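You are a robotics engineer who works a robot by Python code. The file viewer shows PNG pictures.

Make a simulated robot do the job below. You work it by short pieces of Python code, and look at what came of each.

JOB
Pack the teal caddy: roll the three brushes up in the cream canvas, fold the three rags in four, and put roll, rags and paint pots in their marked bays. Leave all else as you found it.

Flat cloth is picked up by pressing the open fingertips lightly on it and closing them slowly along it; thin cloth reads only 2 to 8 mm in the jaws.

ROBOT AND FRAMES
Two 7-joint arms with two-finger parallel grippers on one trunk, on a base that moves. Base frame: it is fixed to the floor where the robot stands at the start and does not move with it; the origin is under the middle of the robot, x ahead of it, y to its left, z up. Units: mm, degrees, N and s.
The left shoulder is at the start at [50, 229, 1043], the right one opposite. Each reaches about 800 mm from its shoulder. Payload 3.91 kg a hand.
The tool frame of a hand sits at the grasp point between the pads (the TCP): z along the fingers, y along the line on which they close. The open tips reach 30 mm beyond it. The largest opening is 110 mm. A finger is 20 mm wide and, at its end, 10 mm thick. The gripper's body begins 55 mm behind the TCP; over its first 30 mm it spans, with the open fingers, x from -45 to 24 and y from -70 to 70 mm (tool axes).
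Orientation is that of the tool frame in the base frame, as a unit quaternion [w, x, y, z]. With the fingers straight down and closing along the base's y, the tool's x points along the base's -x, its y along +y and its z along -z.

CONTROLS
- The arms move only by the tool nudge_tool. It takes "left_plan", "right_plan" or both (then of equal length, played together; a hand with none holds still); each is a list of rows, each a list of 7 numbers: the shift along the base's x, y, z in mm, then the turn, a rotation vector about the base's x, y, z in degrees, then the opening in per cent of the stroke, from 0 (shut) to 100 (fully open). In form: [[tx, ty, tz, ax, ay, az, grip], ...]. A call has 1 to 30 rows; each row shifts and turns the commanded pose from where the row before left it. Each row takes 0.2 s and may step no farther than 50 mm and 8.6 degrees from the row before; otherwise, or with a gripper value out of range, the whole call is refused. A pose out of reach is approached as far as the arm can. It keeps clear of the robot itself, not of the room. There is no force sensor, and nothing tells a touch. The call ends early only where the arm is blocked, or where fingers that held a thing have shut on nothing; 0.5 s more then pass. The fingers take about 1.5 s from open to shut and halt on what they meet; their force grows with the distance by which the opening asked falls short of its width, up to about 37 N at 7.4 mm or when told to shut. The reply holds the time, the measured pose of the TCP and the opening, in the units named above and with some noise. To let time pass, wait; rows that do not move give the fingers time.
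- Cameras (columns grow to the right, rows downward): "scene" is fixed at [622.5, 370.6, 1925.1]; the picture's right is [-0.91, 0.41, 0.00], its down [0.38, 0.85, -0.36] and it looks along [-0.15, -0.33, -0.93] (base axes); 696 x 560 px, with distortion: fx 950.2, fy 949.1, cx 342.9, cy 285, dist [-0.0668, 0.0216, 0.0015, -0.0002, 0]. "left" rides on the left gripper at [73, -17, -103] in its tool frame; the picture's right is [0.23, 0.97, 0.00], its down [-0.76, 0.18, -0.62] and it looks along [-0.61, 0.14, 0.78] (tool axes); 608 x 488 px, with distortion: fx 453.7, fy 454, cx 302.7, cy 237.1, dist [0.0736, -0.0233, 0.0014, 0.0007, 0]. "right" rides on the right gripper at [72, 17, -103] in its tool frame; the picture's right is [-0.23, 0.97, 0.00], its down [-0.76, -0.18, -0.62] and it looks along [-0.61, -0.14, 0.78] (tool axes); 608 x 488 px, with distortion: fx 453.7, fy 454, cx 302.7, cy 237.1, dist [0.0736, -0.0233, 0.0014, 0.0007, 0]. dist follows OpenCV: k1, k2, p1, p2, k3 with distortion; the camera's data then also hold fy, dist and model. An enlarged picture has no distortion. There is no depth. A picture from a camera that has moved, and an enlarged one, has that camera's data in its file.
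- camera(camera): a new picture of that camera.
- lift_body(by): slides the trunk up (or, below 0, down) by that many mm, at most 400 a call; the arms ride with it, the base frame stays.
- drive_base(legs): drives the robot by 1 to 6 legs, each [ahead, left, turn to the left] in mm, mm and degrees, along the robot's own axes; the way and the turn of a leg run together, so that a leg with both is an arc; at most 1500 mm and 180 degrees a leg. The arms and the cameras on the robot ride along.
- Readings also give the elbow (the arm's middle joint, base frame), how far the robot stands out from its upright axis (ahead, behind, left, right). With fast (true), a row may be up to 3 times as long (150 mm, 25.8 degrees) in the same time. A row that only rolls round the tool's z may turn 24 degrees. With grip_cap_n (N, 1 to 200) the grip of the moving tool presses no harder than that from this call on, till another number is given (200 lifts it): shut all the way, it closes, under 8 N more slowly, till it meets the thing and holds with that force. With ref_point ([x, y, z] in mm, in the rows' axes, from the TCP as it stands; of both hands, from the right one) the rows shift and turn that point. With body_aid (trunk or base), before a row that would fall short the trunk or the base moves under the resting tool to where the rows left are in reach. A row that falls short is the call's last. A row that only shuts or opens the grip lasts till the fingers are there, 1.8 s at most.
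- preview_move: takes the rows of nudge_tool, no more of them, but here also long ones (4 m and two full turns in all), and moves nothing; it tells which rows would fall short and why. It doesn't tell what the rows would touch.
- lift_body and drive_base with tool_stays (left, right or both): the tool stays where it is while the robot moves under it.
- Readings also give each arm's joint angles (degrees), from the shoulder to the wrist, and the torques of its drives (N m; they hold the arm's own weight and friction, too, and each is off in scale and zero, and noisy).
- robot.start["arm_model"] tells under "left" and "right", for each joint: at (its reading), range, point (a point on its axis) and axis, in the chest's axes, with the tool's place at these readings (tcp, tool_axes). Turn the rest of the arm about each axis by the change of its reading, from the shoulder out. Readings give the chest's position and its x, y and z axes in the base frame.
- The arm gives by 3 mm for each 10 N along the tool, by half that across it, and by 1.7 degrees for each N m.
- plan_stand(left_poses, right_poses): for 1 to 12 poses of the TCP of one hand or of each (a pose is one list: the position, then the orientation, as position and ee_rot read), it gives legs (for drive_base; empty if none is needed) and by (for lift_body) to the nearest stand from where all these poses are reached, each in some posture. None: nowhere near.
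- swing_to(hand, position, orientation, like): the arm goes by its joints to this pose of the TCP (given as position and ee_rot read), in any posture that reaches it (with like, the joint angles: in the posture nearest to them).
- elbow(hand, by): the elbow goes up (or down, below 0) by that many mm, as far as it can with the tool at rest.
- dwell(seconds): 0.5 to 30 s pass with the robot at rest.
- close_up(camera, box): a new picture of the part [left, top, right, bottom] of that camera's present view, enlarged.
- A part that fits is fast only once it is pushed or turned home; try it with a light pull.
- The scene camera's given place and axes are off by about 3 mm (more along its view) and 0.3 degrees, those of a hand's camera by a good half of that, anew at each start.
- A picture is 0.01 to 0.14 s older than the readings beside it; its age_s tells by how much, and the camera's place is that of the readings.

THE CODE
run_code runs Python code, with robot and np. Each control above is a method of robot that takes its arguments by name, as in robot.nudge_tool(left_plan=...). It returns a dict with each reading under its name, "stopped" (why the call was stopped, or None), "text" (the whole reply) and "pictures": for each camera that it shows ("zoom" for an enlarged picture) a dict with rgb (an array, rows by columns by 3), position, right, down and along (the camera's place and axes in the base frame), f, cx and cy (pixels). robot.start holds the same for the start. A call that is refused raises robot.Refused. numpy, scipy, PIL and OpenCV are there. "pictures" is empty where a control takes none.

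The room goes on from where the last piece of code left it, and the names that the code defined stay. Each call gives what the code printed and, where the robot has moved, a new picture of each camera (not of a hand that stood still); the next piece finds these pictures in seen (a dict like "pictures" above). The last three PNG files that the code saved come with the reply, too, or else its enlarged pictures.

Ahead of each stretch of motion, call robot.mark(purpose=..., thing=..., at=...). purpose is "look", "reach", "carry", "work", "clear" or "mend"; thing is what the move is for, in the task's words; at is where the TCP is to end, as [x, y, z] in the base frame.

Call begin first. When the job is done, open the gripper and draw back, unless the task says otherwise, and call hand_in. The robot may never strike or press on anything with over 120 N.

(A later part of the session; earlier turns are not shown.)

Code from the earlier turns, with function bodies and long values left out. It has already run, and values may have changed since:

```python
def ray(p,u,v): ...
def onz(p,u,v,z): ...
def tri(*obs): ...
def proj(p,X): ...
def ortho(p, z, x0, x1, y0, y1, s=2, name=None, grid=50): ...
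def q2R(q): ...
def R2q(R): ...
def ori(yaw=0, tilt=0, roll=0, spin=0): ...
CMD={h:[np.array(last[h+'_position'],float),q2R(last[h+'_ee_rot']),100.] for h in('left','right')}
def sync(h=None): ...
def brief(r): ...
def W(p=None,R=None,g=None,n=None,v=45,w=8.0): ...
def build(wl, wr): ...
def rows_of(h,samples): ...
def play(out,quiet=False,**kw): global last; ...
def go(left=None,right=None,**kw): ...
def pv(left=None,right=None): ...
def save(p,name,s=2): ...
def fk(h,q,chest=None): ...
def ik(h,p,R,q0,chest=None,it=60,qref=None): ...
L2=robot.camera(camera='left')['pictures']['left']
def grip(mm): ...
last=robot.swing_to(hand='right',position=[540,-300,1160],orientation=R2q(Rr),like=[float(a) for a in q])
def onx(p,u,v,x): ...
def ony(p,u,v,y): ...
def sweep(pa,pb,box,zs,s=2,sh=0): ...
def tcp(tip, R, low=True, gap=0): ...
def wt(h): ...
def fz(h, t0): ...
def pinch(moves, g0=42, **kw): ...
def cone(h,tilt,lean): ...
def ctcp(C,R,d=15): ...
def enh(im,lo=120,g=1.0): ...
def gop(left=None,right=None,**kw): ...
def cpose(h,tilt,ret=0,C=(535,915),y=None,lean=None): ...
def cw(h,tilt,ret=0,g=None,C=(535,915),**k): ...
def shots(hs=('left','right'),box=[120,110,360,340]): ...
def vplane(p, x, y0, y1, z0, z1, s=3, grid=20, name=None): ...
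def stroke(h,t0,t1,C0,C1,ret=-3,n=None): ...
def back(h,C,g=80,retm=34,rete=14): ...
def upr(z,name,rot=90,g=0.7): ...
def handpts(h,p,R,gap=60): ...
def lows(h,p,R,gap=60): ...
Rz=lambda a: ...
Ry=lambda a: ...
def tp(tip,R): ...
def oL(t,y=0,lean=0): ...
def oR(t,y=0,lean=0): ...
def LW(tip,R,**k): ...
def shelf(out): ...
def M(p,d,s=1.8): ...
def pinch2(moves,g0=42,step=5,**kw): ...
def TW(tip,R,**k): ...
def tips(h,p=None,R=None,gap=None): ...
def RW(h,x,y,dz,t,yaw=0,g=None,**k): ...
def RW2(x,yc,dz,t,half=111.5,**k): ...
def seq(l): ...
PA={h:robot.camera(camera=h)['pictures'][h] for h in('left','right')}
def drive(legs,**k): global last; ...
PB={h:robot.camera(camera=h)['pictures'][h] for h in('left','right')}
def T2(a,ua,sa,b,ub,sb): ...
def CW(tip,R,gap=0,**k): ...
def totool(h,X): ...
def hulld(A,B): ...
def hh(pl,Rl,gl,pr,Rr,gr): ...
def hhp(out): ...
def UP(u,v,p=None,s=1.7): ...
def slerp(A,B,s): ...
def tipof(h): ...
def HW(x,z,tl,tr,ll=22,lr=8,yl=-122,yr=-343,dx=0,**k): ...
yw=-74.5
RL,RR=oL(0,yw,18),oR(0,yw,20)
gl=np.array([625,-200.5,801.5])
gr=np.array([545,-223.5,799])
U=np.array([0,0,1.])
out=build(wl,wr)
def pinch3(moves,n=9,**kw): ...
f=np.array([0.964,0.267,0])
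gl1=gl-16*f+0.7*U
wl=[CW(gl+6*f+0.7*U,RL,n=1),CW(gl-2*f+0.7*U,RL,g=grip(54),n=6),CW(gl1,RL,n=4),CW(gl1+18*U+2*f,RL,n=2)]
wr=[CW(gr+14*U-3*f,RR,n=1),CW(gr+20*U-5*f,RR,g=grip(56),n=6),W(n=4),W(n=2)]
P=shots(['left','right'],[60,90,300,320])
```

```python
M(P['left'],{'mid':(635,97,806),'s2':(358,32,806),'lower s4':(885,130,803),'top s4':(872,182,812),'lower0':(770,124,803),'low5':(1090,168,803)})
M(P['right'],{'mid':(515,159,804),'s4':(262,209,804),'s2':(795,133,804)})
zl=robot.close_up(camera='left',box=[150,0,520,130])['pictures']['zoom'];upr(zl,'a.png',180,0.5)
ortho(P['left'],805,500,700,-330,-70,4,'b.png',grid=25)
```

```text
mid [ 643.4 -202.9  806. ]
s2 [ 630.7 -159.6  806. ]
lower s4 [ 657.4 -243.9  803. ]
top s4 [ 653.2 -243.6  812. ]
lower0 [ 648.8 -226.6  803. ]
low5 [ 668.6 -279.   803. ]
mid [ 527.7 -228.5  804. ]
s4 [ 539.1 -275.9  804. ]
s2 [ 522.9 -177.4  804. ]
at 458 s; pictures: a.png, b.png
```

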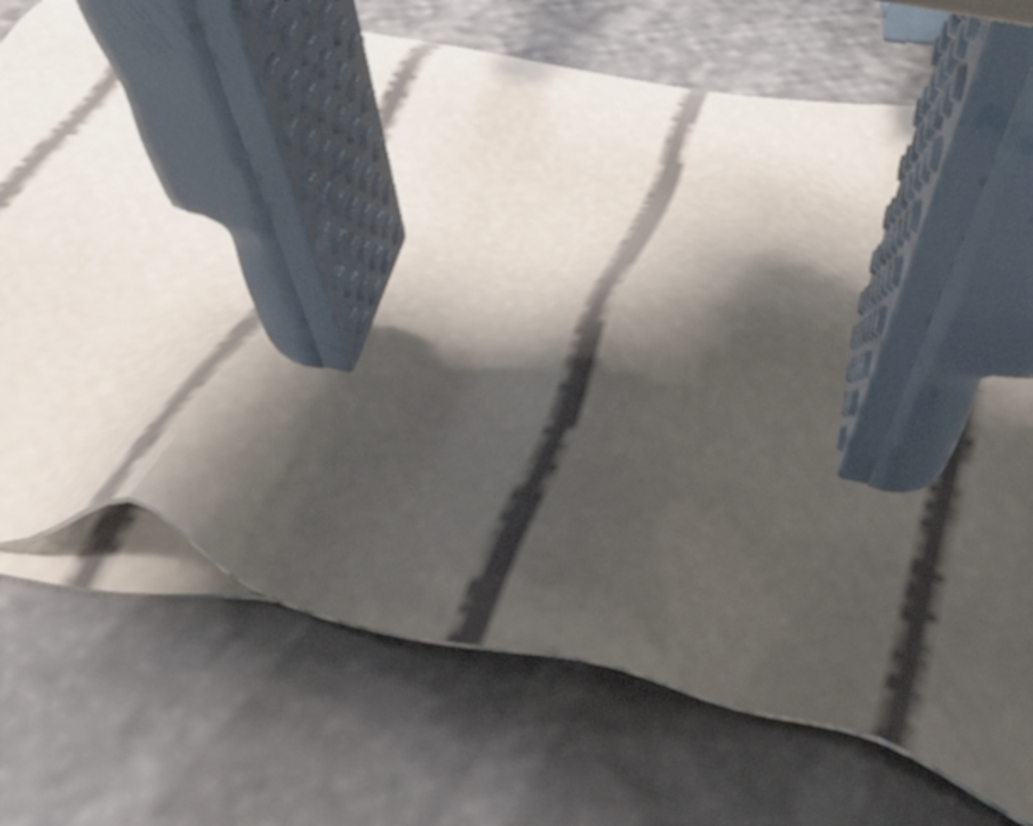

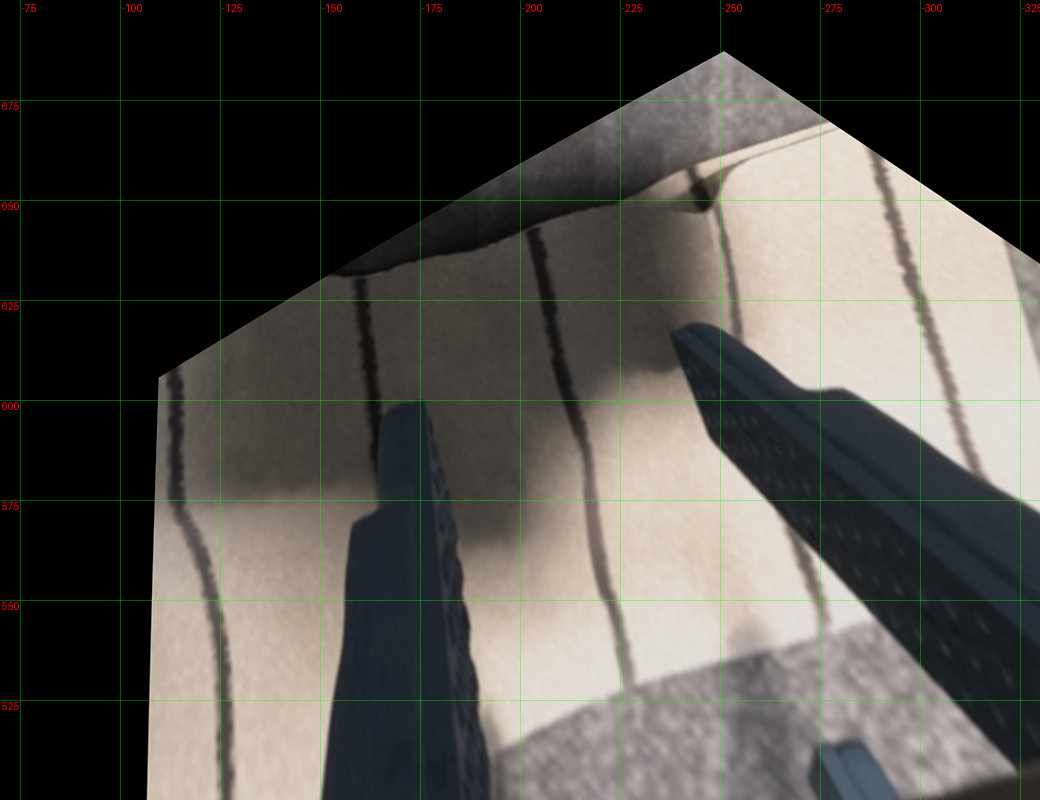

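```python
c=np.array([-0.267,0.964,0])
gl=np.array([639,-200,800.3])-26.5*f;gr=np.array([527.7,-227,797.3])+22*f
print(gl,gr)
wl=[CW(gl+8*U,RL,n=1),CW(gl,RL,n=2)];wr=[CW(gr+8*U,RR,g=grip(54),n=1),CW(gr,RR,n=2)]
out=build(wl,wr);hhp(out)
robot.mark(purpose='mend',thing='white rag',at=wl[-1]['p'].round().tolist())
play(out)
pinch3({'left':(0,0,0),'right':(0,0,0)},n=4)
P=shots(['left','right'],[60,90,300,320])
```

```text
[ 613.454  -207.0755  800.3   ] [ 548.908 -221.126  797.3  ]
hand-hand (32, 'body', 'body', 0)
t 458.7 stopped None
 left [622.3, -204.4, 835.4] (cmd [622.4, -204.6, 831.9], ang err 0.3) gap 54.1 J [97, 12, -108, 67, 120, -85, -114] elbow [485.0, 32.9, 1075.1]
 right [539.4, -224.3, 831.7] (cmd [539.0, -223.9, 828.9], ang err 0.3) gap 52.7 J [95, 16, -101, 112, 70, -76, 84] elbow [482.0, -537.0, 1065.8]
 base [128.3, -237.9, 0.1] chest [128.9, -240.9, 1042.9]
t 462.2 stopped None
 left [622.8, -203.7, 835.7] (cmd [622.4, -204.6, 831.9], ang err 0.2) gap 3.1 J [97, 12, -108, 67, 120, -85, -115] elbow [484.8, 33.1, 1073.9]
 right [538.8, -223.7, 831.2] (cmd [539.0, -223.9, 828.9], ang err 0.4) gap 2.7 J [95, 16, -101, 112, 70, -76, 84] elbow [481.9, -537.9, 1064.9]
 base [128.3, -237.9, 0.1] chest [128.9, -240.7, 1042.7]
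at 462 s; pictures: scene, right, left, a.png, b.png, c.png
```

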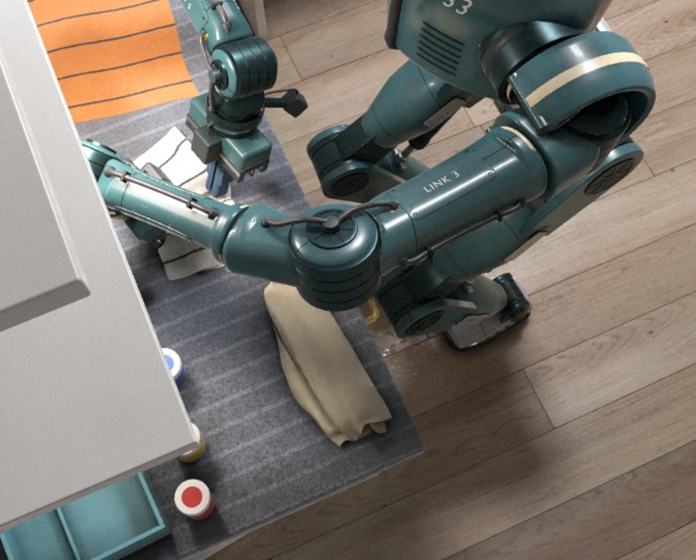

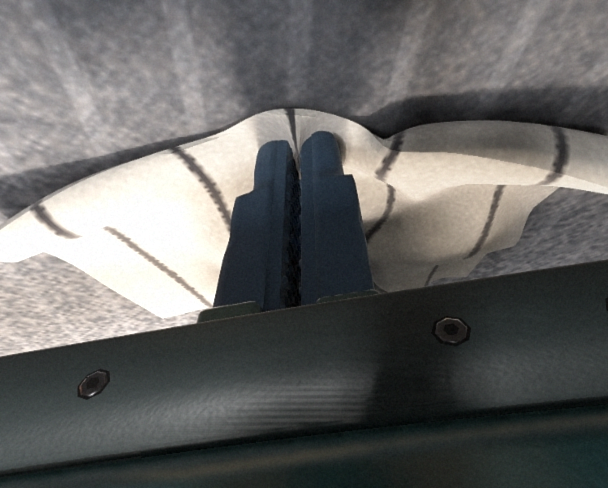

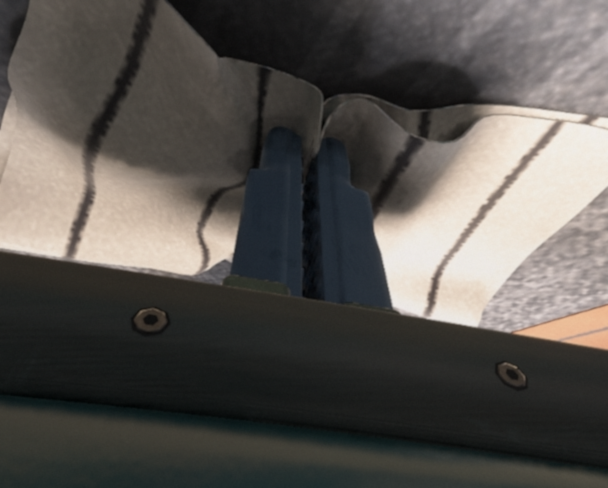

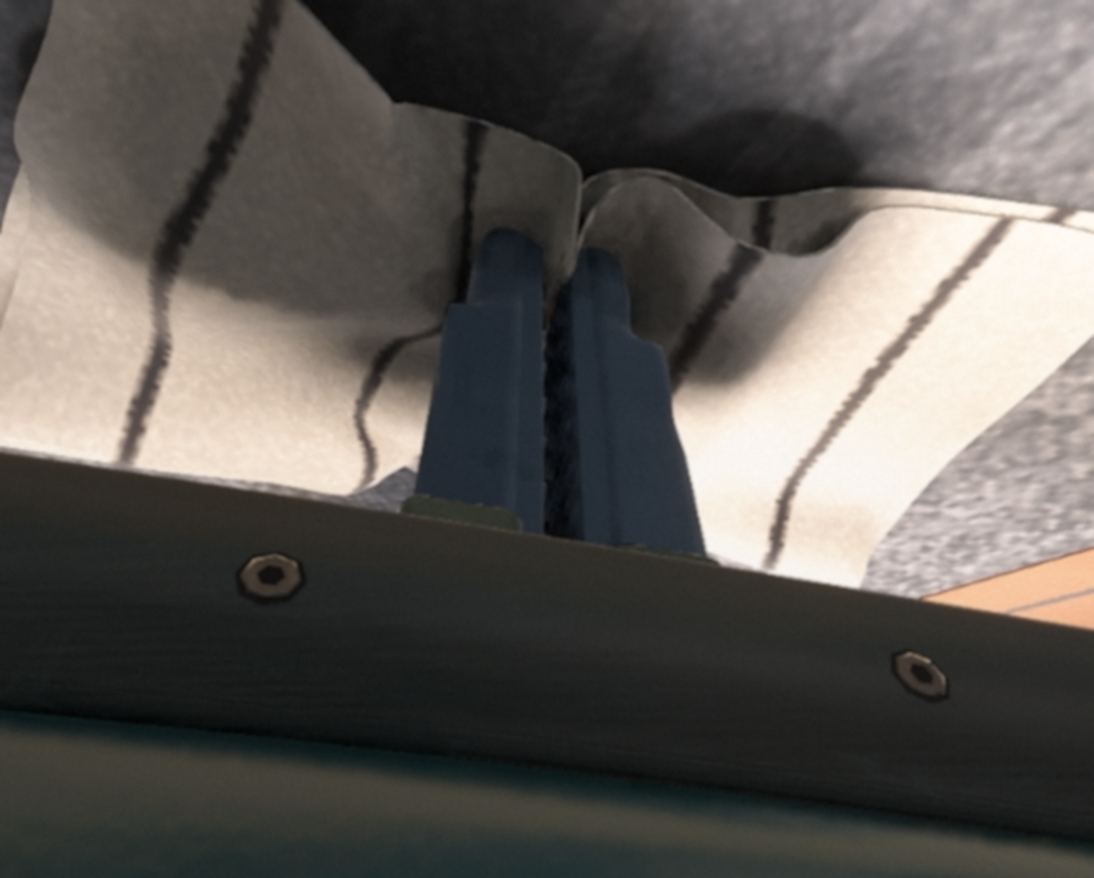

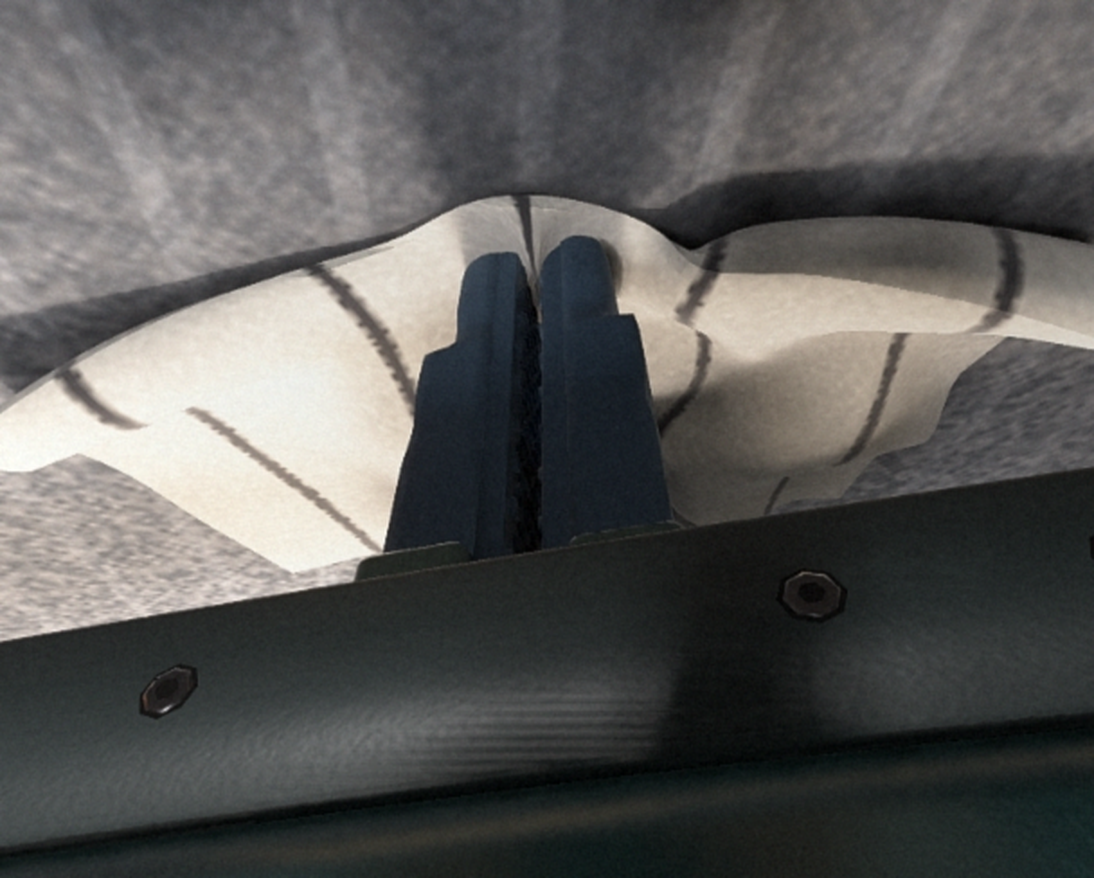

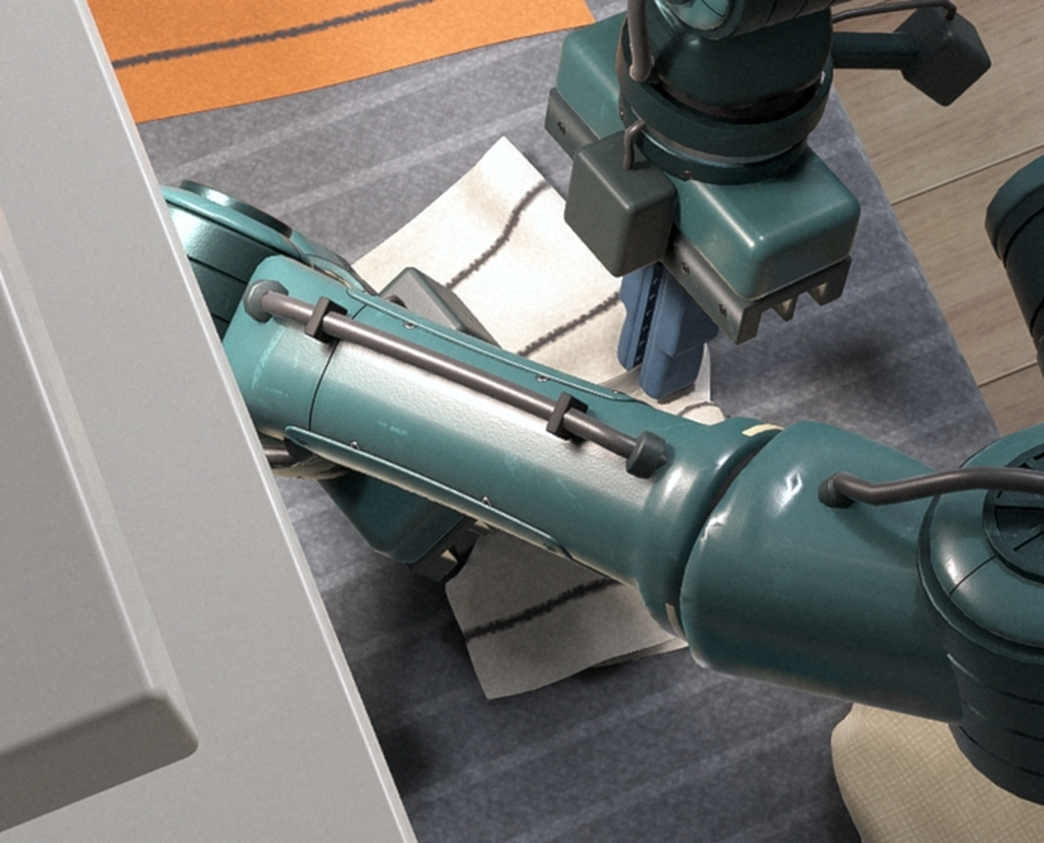

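```python
robot.mark(purpose='work',thing='white rag',at=[622,-204,965])
wl=[CW(gl+15*U,RL,n=2),CW(gl+135*U,RL,n=7)];wr=[CW(gr+15*U,RR,n=2),CW(gr+135*U,RR,n=7)]
out=build(wl,wr);shelf(out)
```

```text
left shelf clearance 32
right shelf clearance 157
at 462 s; pictures: none, as the robot has not moved
```

```python
Pq,Sq,pts,axs=fk('left',last['left_joint angles'],None);print(np.round(pts),Pq.round(),[round(np.linalg.norm(p-Pq)) for p in pts])
wl=[CW(gl+15*U,RL,n=2),CW(gl+100*U,RL,n=6)];wr=[CW(gr+15*U,RR,n=2),CW(gr+100*U,RR,n=6)]
gop(wl,wr)
P=shots(['left','right'],[60,70,300,300])
```

```text
[[ 179.  -76. 1043.]
 [ 179.  -12. 1043.]
 [ 269.    7. 1054.]
 [ 485.   33. 1074.]
 [ 558.  -31. 1058.]
 [ 680. -189. 1015.]
 [ 663. -193.  963.]] [ 622. -204.  835.] [506, 526, 466, 363, 290, 190, 135]
8 rows; every row is in reach
t 464.3 stopped None
 left [622.4, -203.9, 932.5] (cmd [622.4, -204.6, 931.9], ang err 0.2) gap 3.1 J [106, 12, -105, 65, 126, -94, -114] elbow [476.0, 33.0, 1124.1]
 right [539.6, -224.1, 930.8] (cmd [539.0, -223.9, 928.9], ang err 0.5) gap 2.7 J [105, 18, -92, 111, 84, -83, 79] elbow [472.2, -542.9, 1117.3]
 base [128.3, -237.9, 0.1] chest [129.6, -240.7, 1041.4]
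at 465 s; pictures: scene, right, left, a.png, b.png, c.png
```

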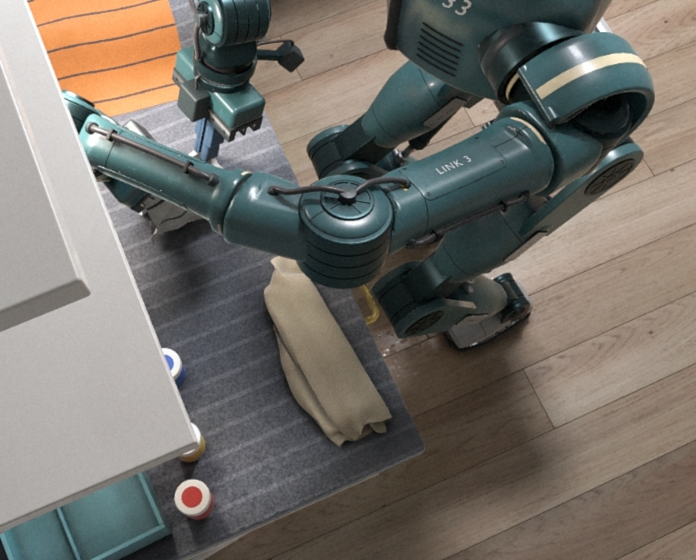

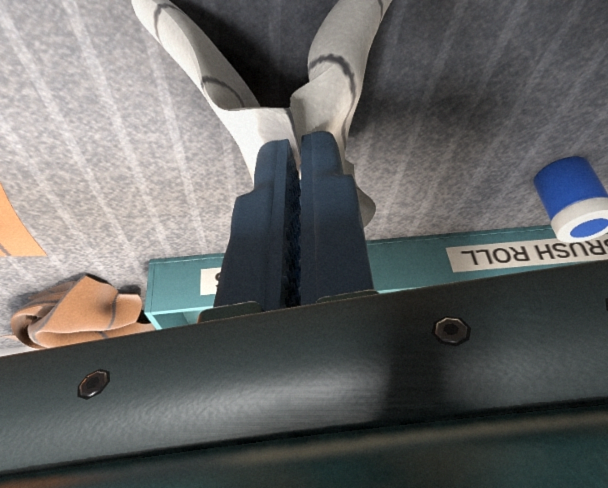

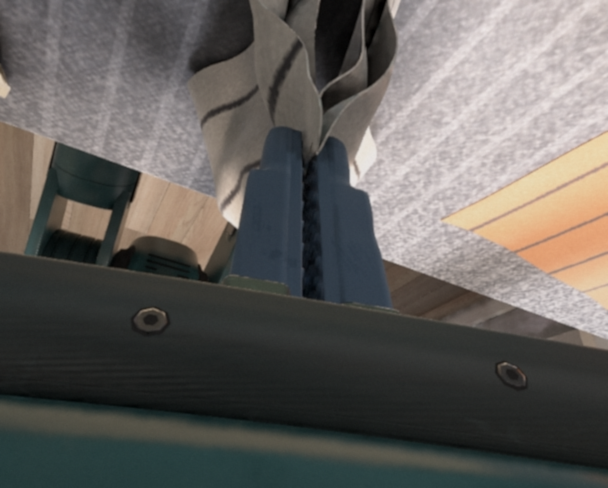

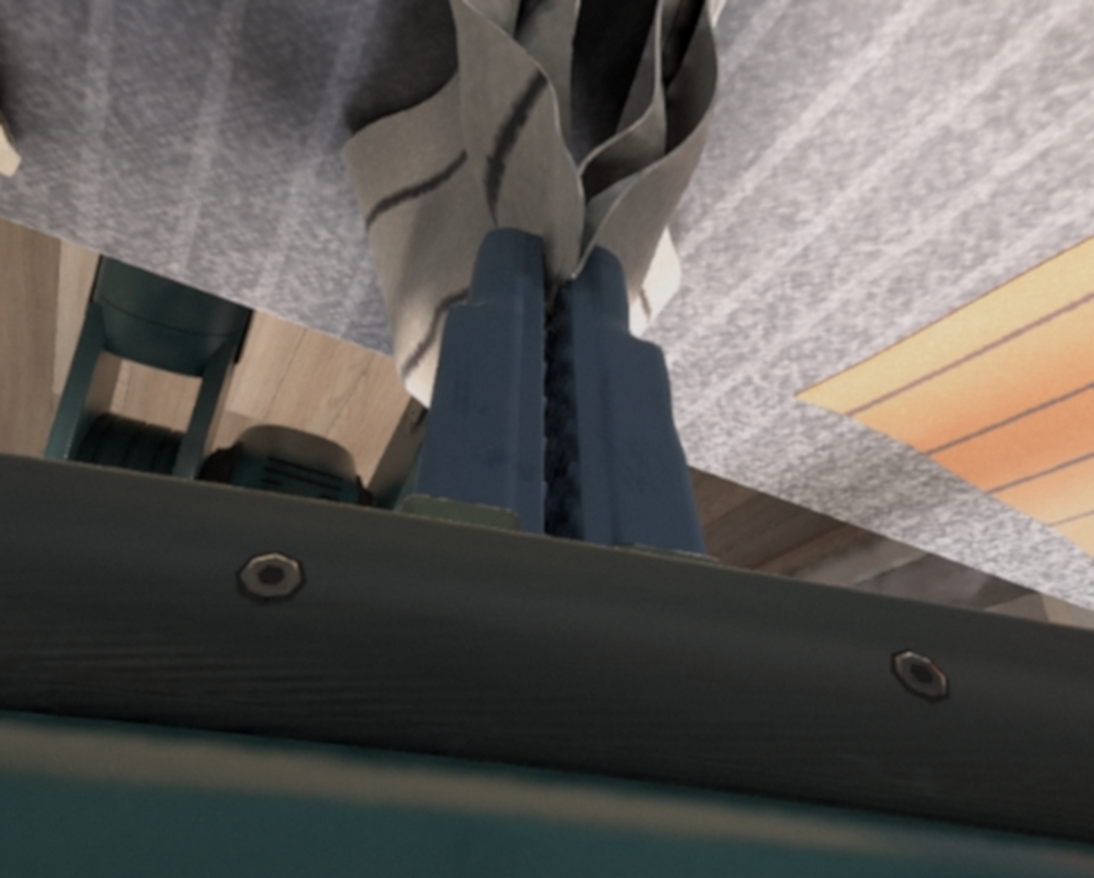

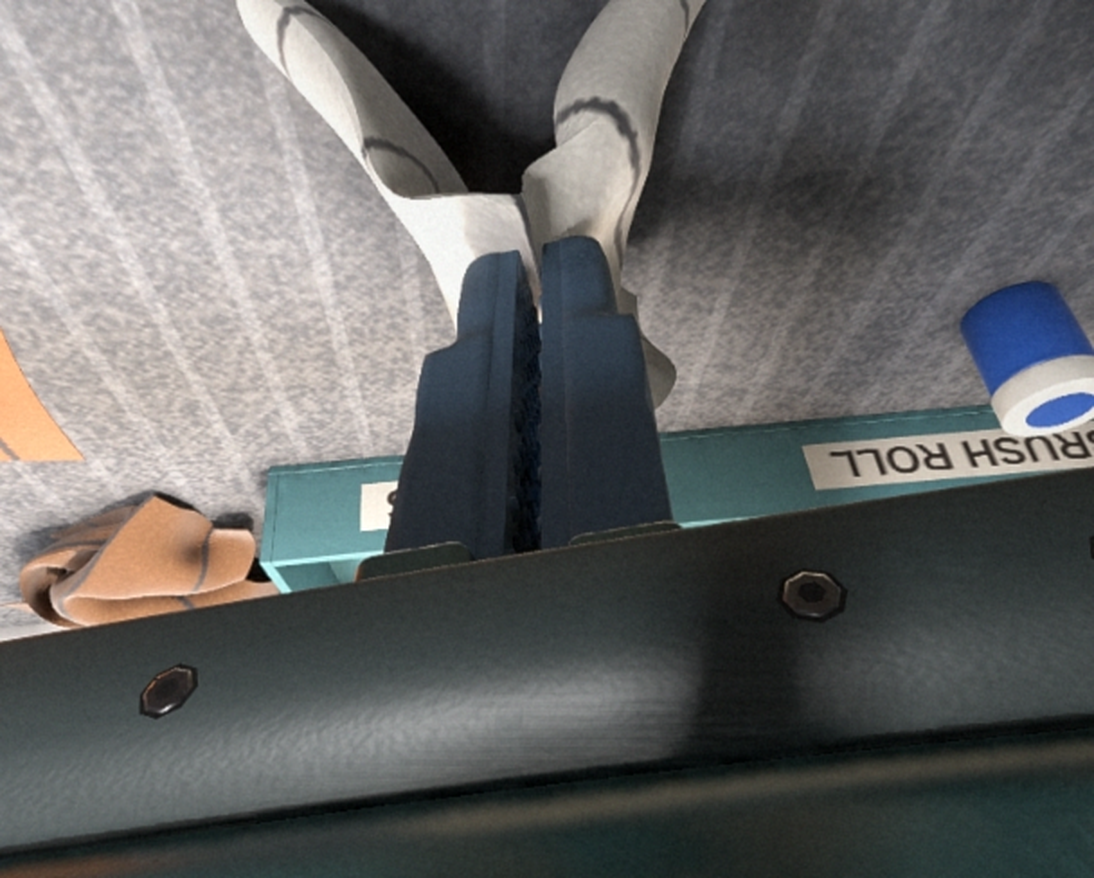

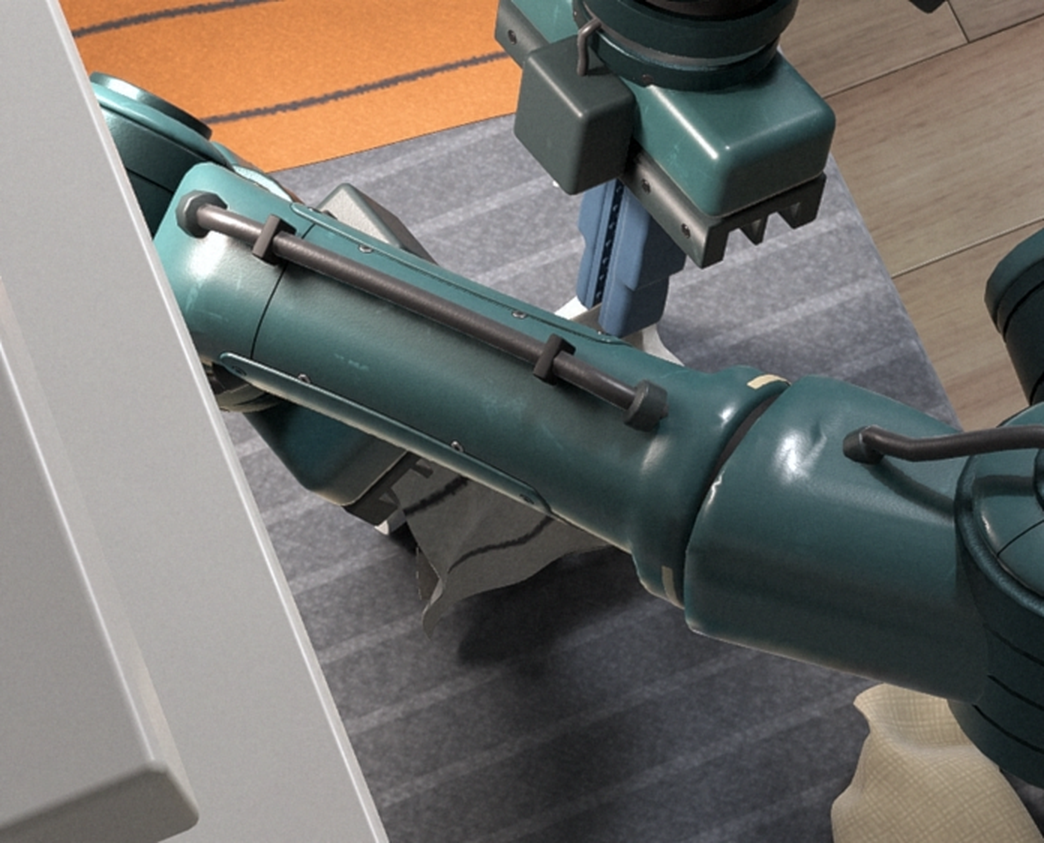

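```python
M(P['right'],{'FR bottom':(268,467,799),'FR top':(259,561,847)})
print(T2(P['right'],(259,561),1.8,PB['left'],(0,0),1.8) if 0 else '')
ortho(PA['left'],848,720,980,-380,-60,3,'a.png',grid=25)
ortho(PA['right'],846,720,980,-380,-60,3,'b.png',grid=25)
ortho(L2,848,720,980,-380,200,1.9,'c.png',grid=50)
```

```text
FR bottom [ 787.7 -332.9  799. ]
FR top [ 789.  -332.6  847. ]
at 465 s; pictures: a.png, b.png, c.png
```

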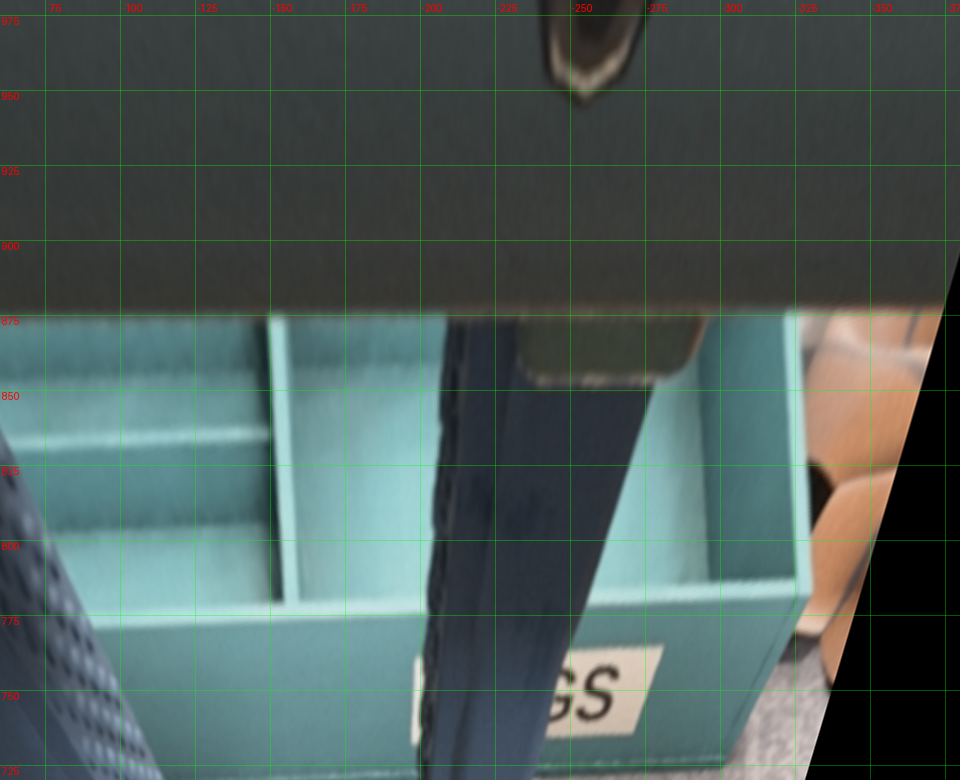

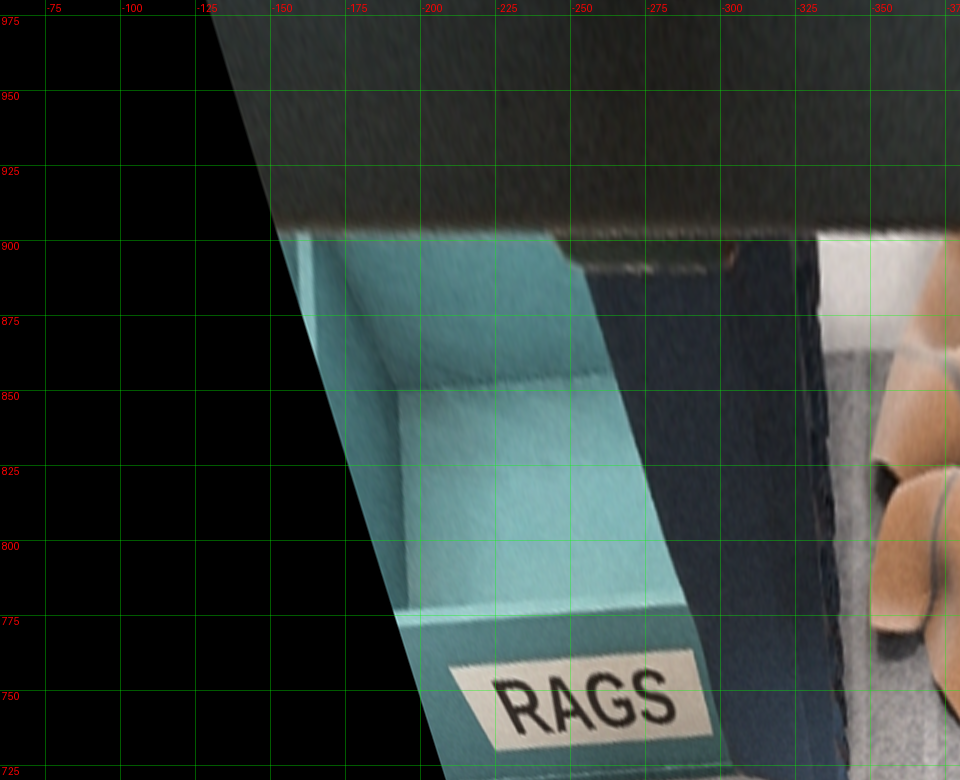

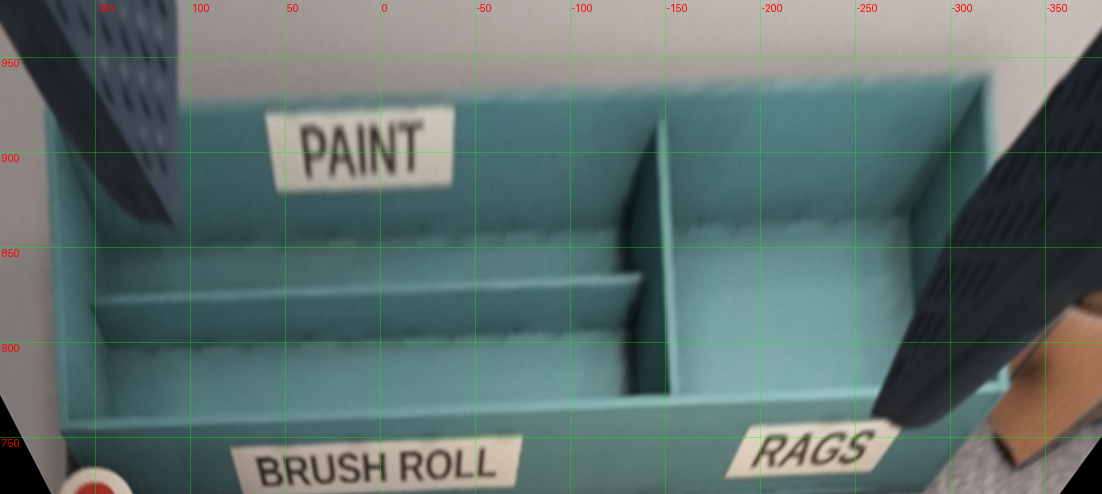

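```python
def PW(x,y,z,yaw,t,half=33,ll=18,lr=20,g=None,**k):
    d=Rz(yaw).apply([0,1,0]);m=np.array([x,y,z])
    return TW(m+half*d+[0,0,1.5],oL(t,yaw,ll),g=g,**k),TW(m-half*d-[0,0,1.5],oR(t,yaw,lr),g=g,**k)
m0=(tipof('left')+tipof('right'))/2;print(m0,tipof('left')-tipof('right'))
y0=np.degrees(np.arctan2(-(tipof('left')-tipof('right'))[0],(tipof('left')-tipof('right'))[1]));print(y0)
path=[(585,-216,925,-66,0),(595,-220,938,-52,2),(615,-226,948,-38,6),(645,-232,955,-24,14),(690,-238,962,-10,25),(745,-242,968,0,36),(800,-242,968,3,43),(850,-240,955,3,46),(890,-238,925,3,46)]
wl,wr=seq([PW(*p,v=30) for p in path])
out=build(wl,wr);shelf(out);hhp(out)
robot.mark(purpose='carry',thing='white rag',at=wl[-1]['p'].round().tolist())
gop(out)
P=shots(['left','right'],None)
```

```text
[ 581.181      -214.10075     902.05518569] [64.546      14.0505      2.66996851]
-77.71932521649653
left shelf clearance 16
right shelf clearance 43
hand-hand (32, 'body', 'body', 0)
20 rows; every row is in reach
t 469.3 stopped None
 left [867.3, -197.1, 946.9] (cmd [867.3, -196.9, 946.3], ang err 0.1) gap 3.1 J [104, 8, -116, 49, 98, -35, -48] elbow [482.0, 14.0, 1106.9]
 right [871.5, -281.8, 944.1] (cmd [872.0, -282.3, 943.1], ang err 0.4) gap 2.0 J [90, 10, -83, 44, 81, -46, -66] elbow [487.9, -505.1, 1044.0]
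 base [128.3, -237.9, 0.1] chest [129.5, -240.7, 1041.7]
at 470 s; pictures: scene, right, left, a.png, b.png
```

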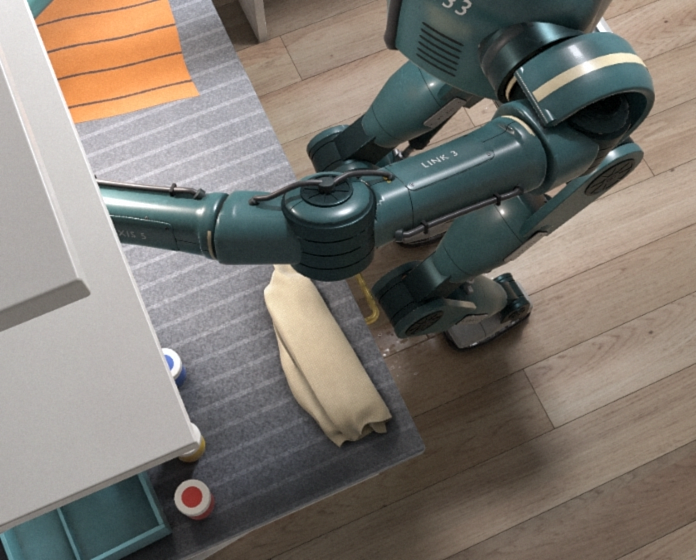

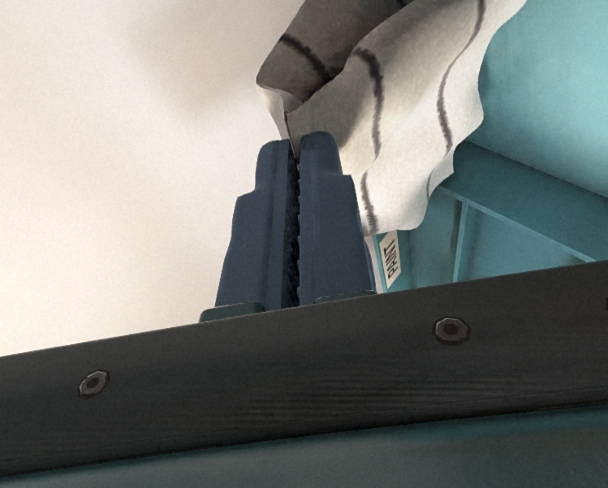

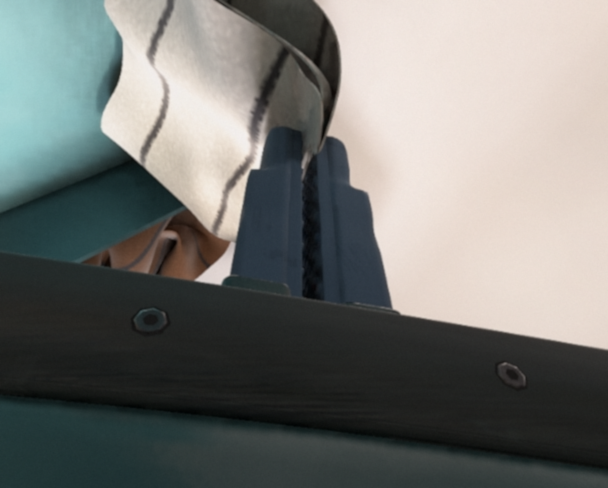

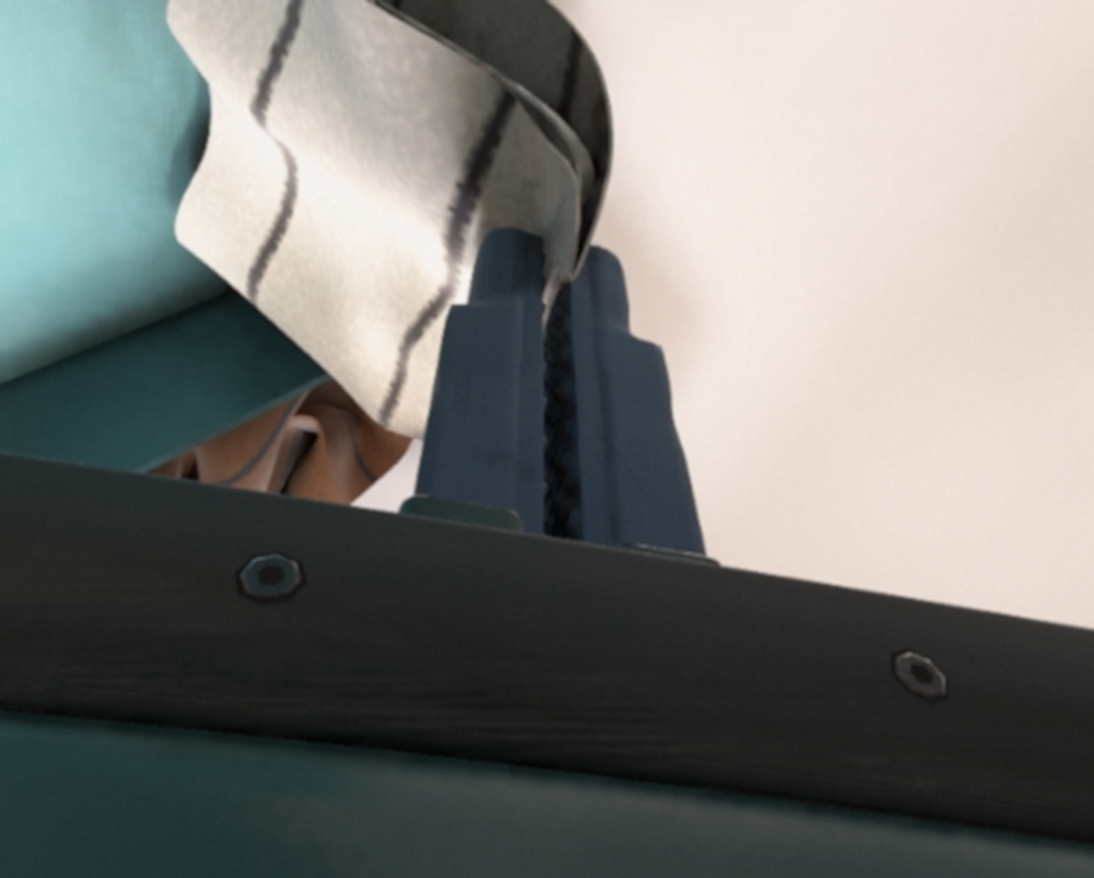

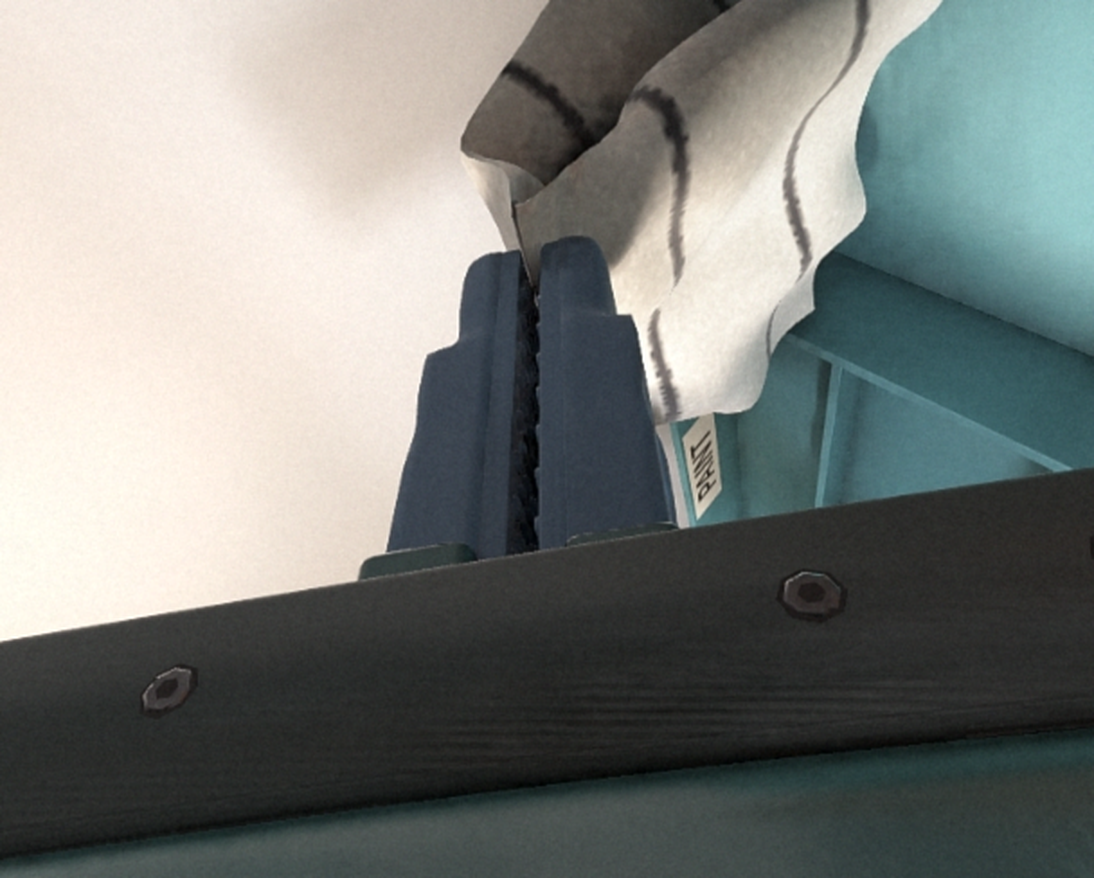

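```python
path=[(876,-238,902,3,46),(852,-239,875,3,44),(832,-240,850,3,38),(821,-241,830,3,30)]
wl,wr=seq([PW(*p,v=12) for p in path])
out=build(wl,wr);shelf(out);hhp(out)
def caddy_clear(out):
    # least distance of hand points to the caddy's walls (boxes in the caddy frame)
    o=np.array([784,-331,0.]);Rc=Rz(3.2)
    boxes=[((0,0,790),(5,499,848)),((166,0,790),(172,499,848)),((0,0,790),(172,5,848)),((0,494,790),(172,499,848)),((0,172,790),(172,178,848)),((100,178,790),(105,499,826))]
    for h in out:
        m=(1e9,)
        for i,(p,R,g) in enumerate(out[h]):
            for k,v in handpts(h,p,R,g*1.1).items():
                if k=='fing':
                    parts=[v[(np.arange(len(v))//4)%2==j] for j in(0,1)]
                else: parts=[v]
                for w_ in parts:
                    q=Rc.inv().apply(w_-o)
                    if q[:,2].min()>900: continue
                    for j,(a,b) in enumerate(boxes):
                        B=np.array([[x,y,z] for x in(a[0],b[0]) for y in(a[1],b[1]) for z in(a[2],b[2])],float)
                        m=min(m,(round(hulld(q,B)),k,j,i))
        if out[h]: print(h,'caddy clearance',m)
caddy_clear(out)
```

```text
left shelf clearance 105
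right shelf clearance 110
hand-hand (33, 'body', 'body', 0)
left caddy clearance (9, 'fing', 0, 10)
right caddy clearance (7, 'fing', 0, 10)
at 470 s; pictures: none, as the robot has not moved
```

```python
path=[(876,-238,902,3,46),(852,-239,875,3,44),(833,-240,850,3,38),(824,-241,830,3,29)]
wl,wr=seq([PW(*p,v=12) for p in path])
robot.mark(purpose='carry',thing='white rag',at=wl[-1]['p'].round().tolist())
gop(wl,wr)
P=shots(['left','right'],None)
```

```text
11 rows; every row is in reach
t 472.6 stopped None
 left [808.0, -199.0, 855.7] (cmd [808.0, -199.5, 856.5], ang err 0.3) gap 3.1 J [99, 12, -115, 57, 102, -43, -47] elbow [484.0, 32.9, 1080.1]
 right [811.8, -284.5, 854.3] (cmd [812.6, -284.9, 853.2], ang err 0.5) gap 2.0 J [85, 14, -86, 53, 86, -54, -60] elbow [484.0, -528.0, 1018.0]
 base [128.3, -237.9, 0.1] chest [129.7, -240.8, 1042.4]
at 473 s; pictures: scene, right, left, a.png, b.png
```

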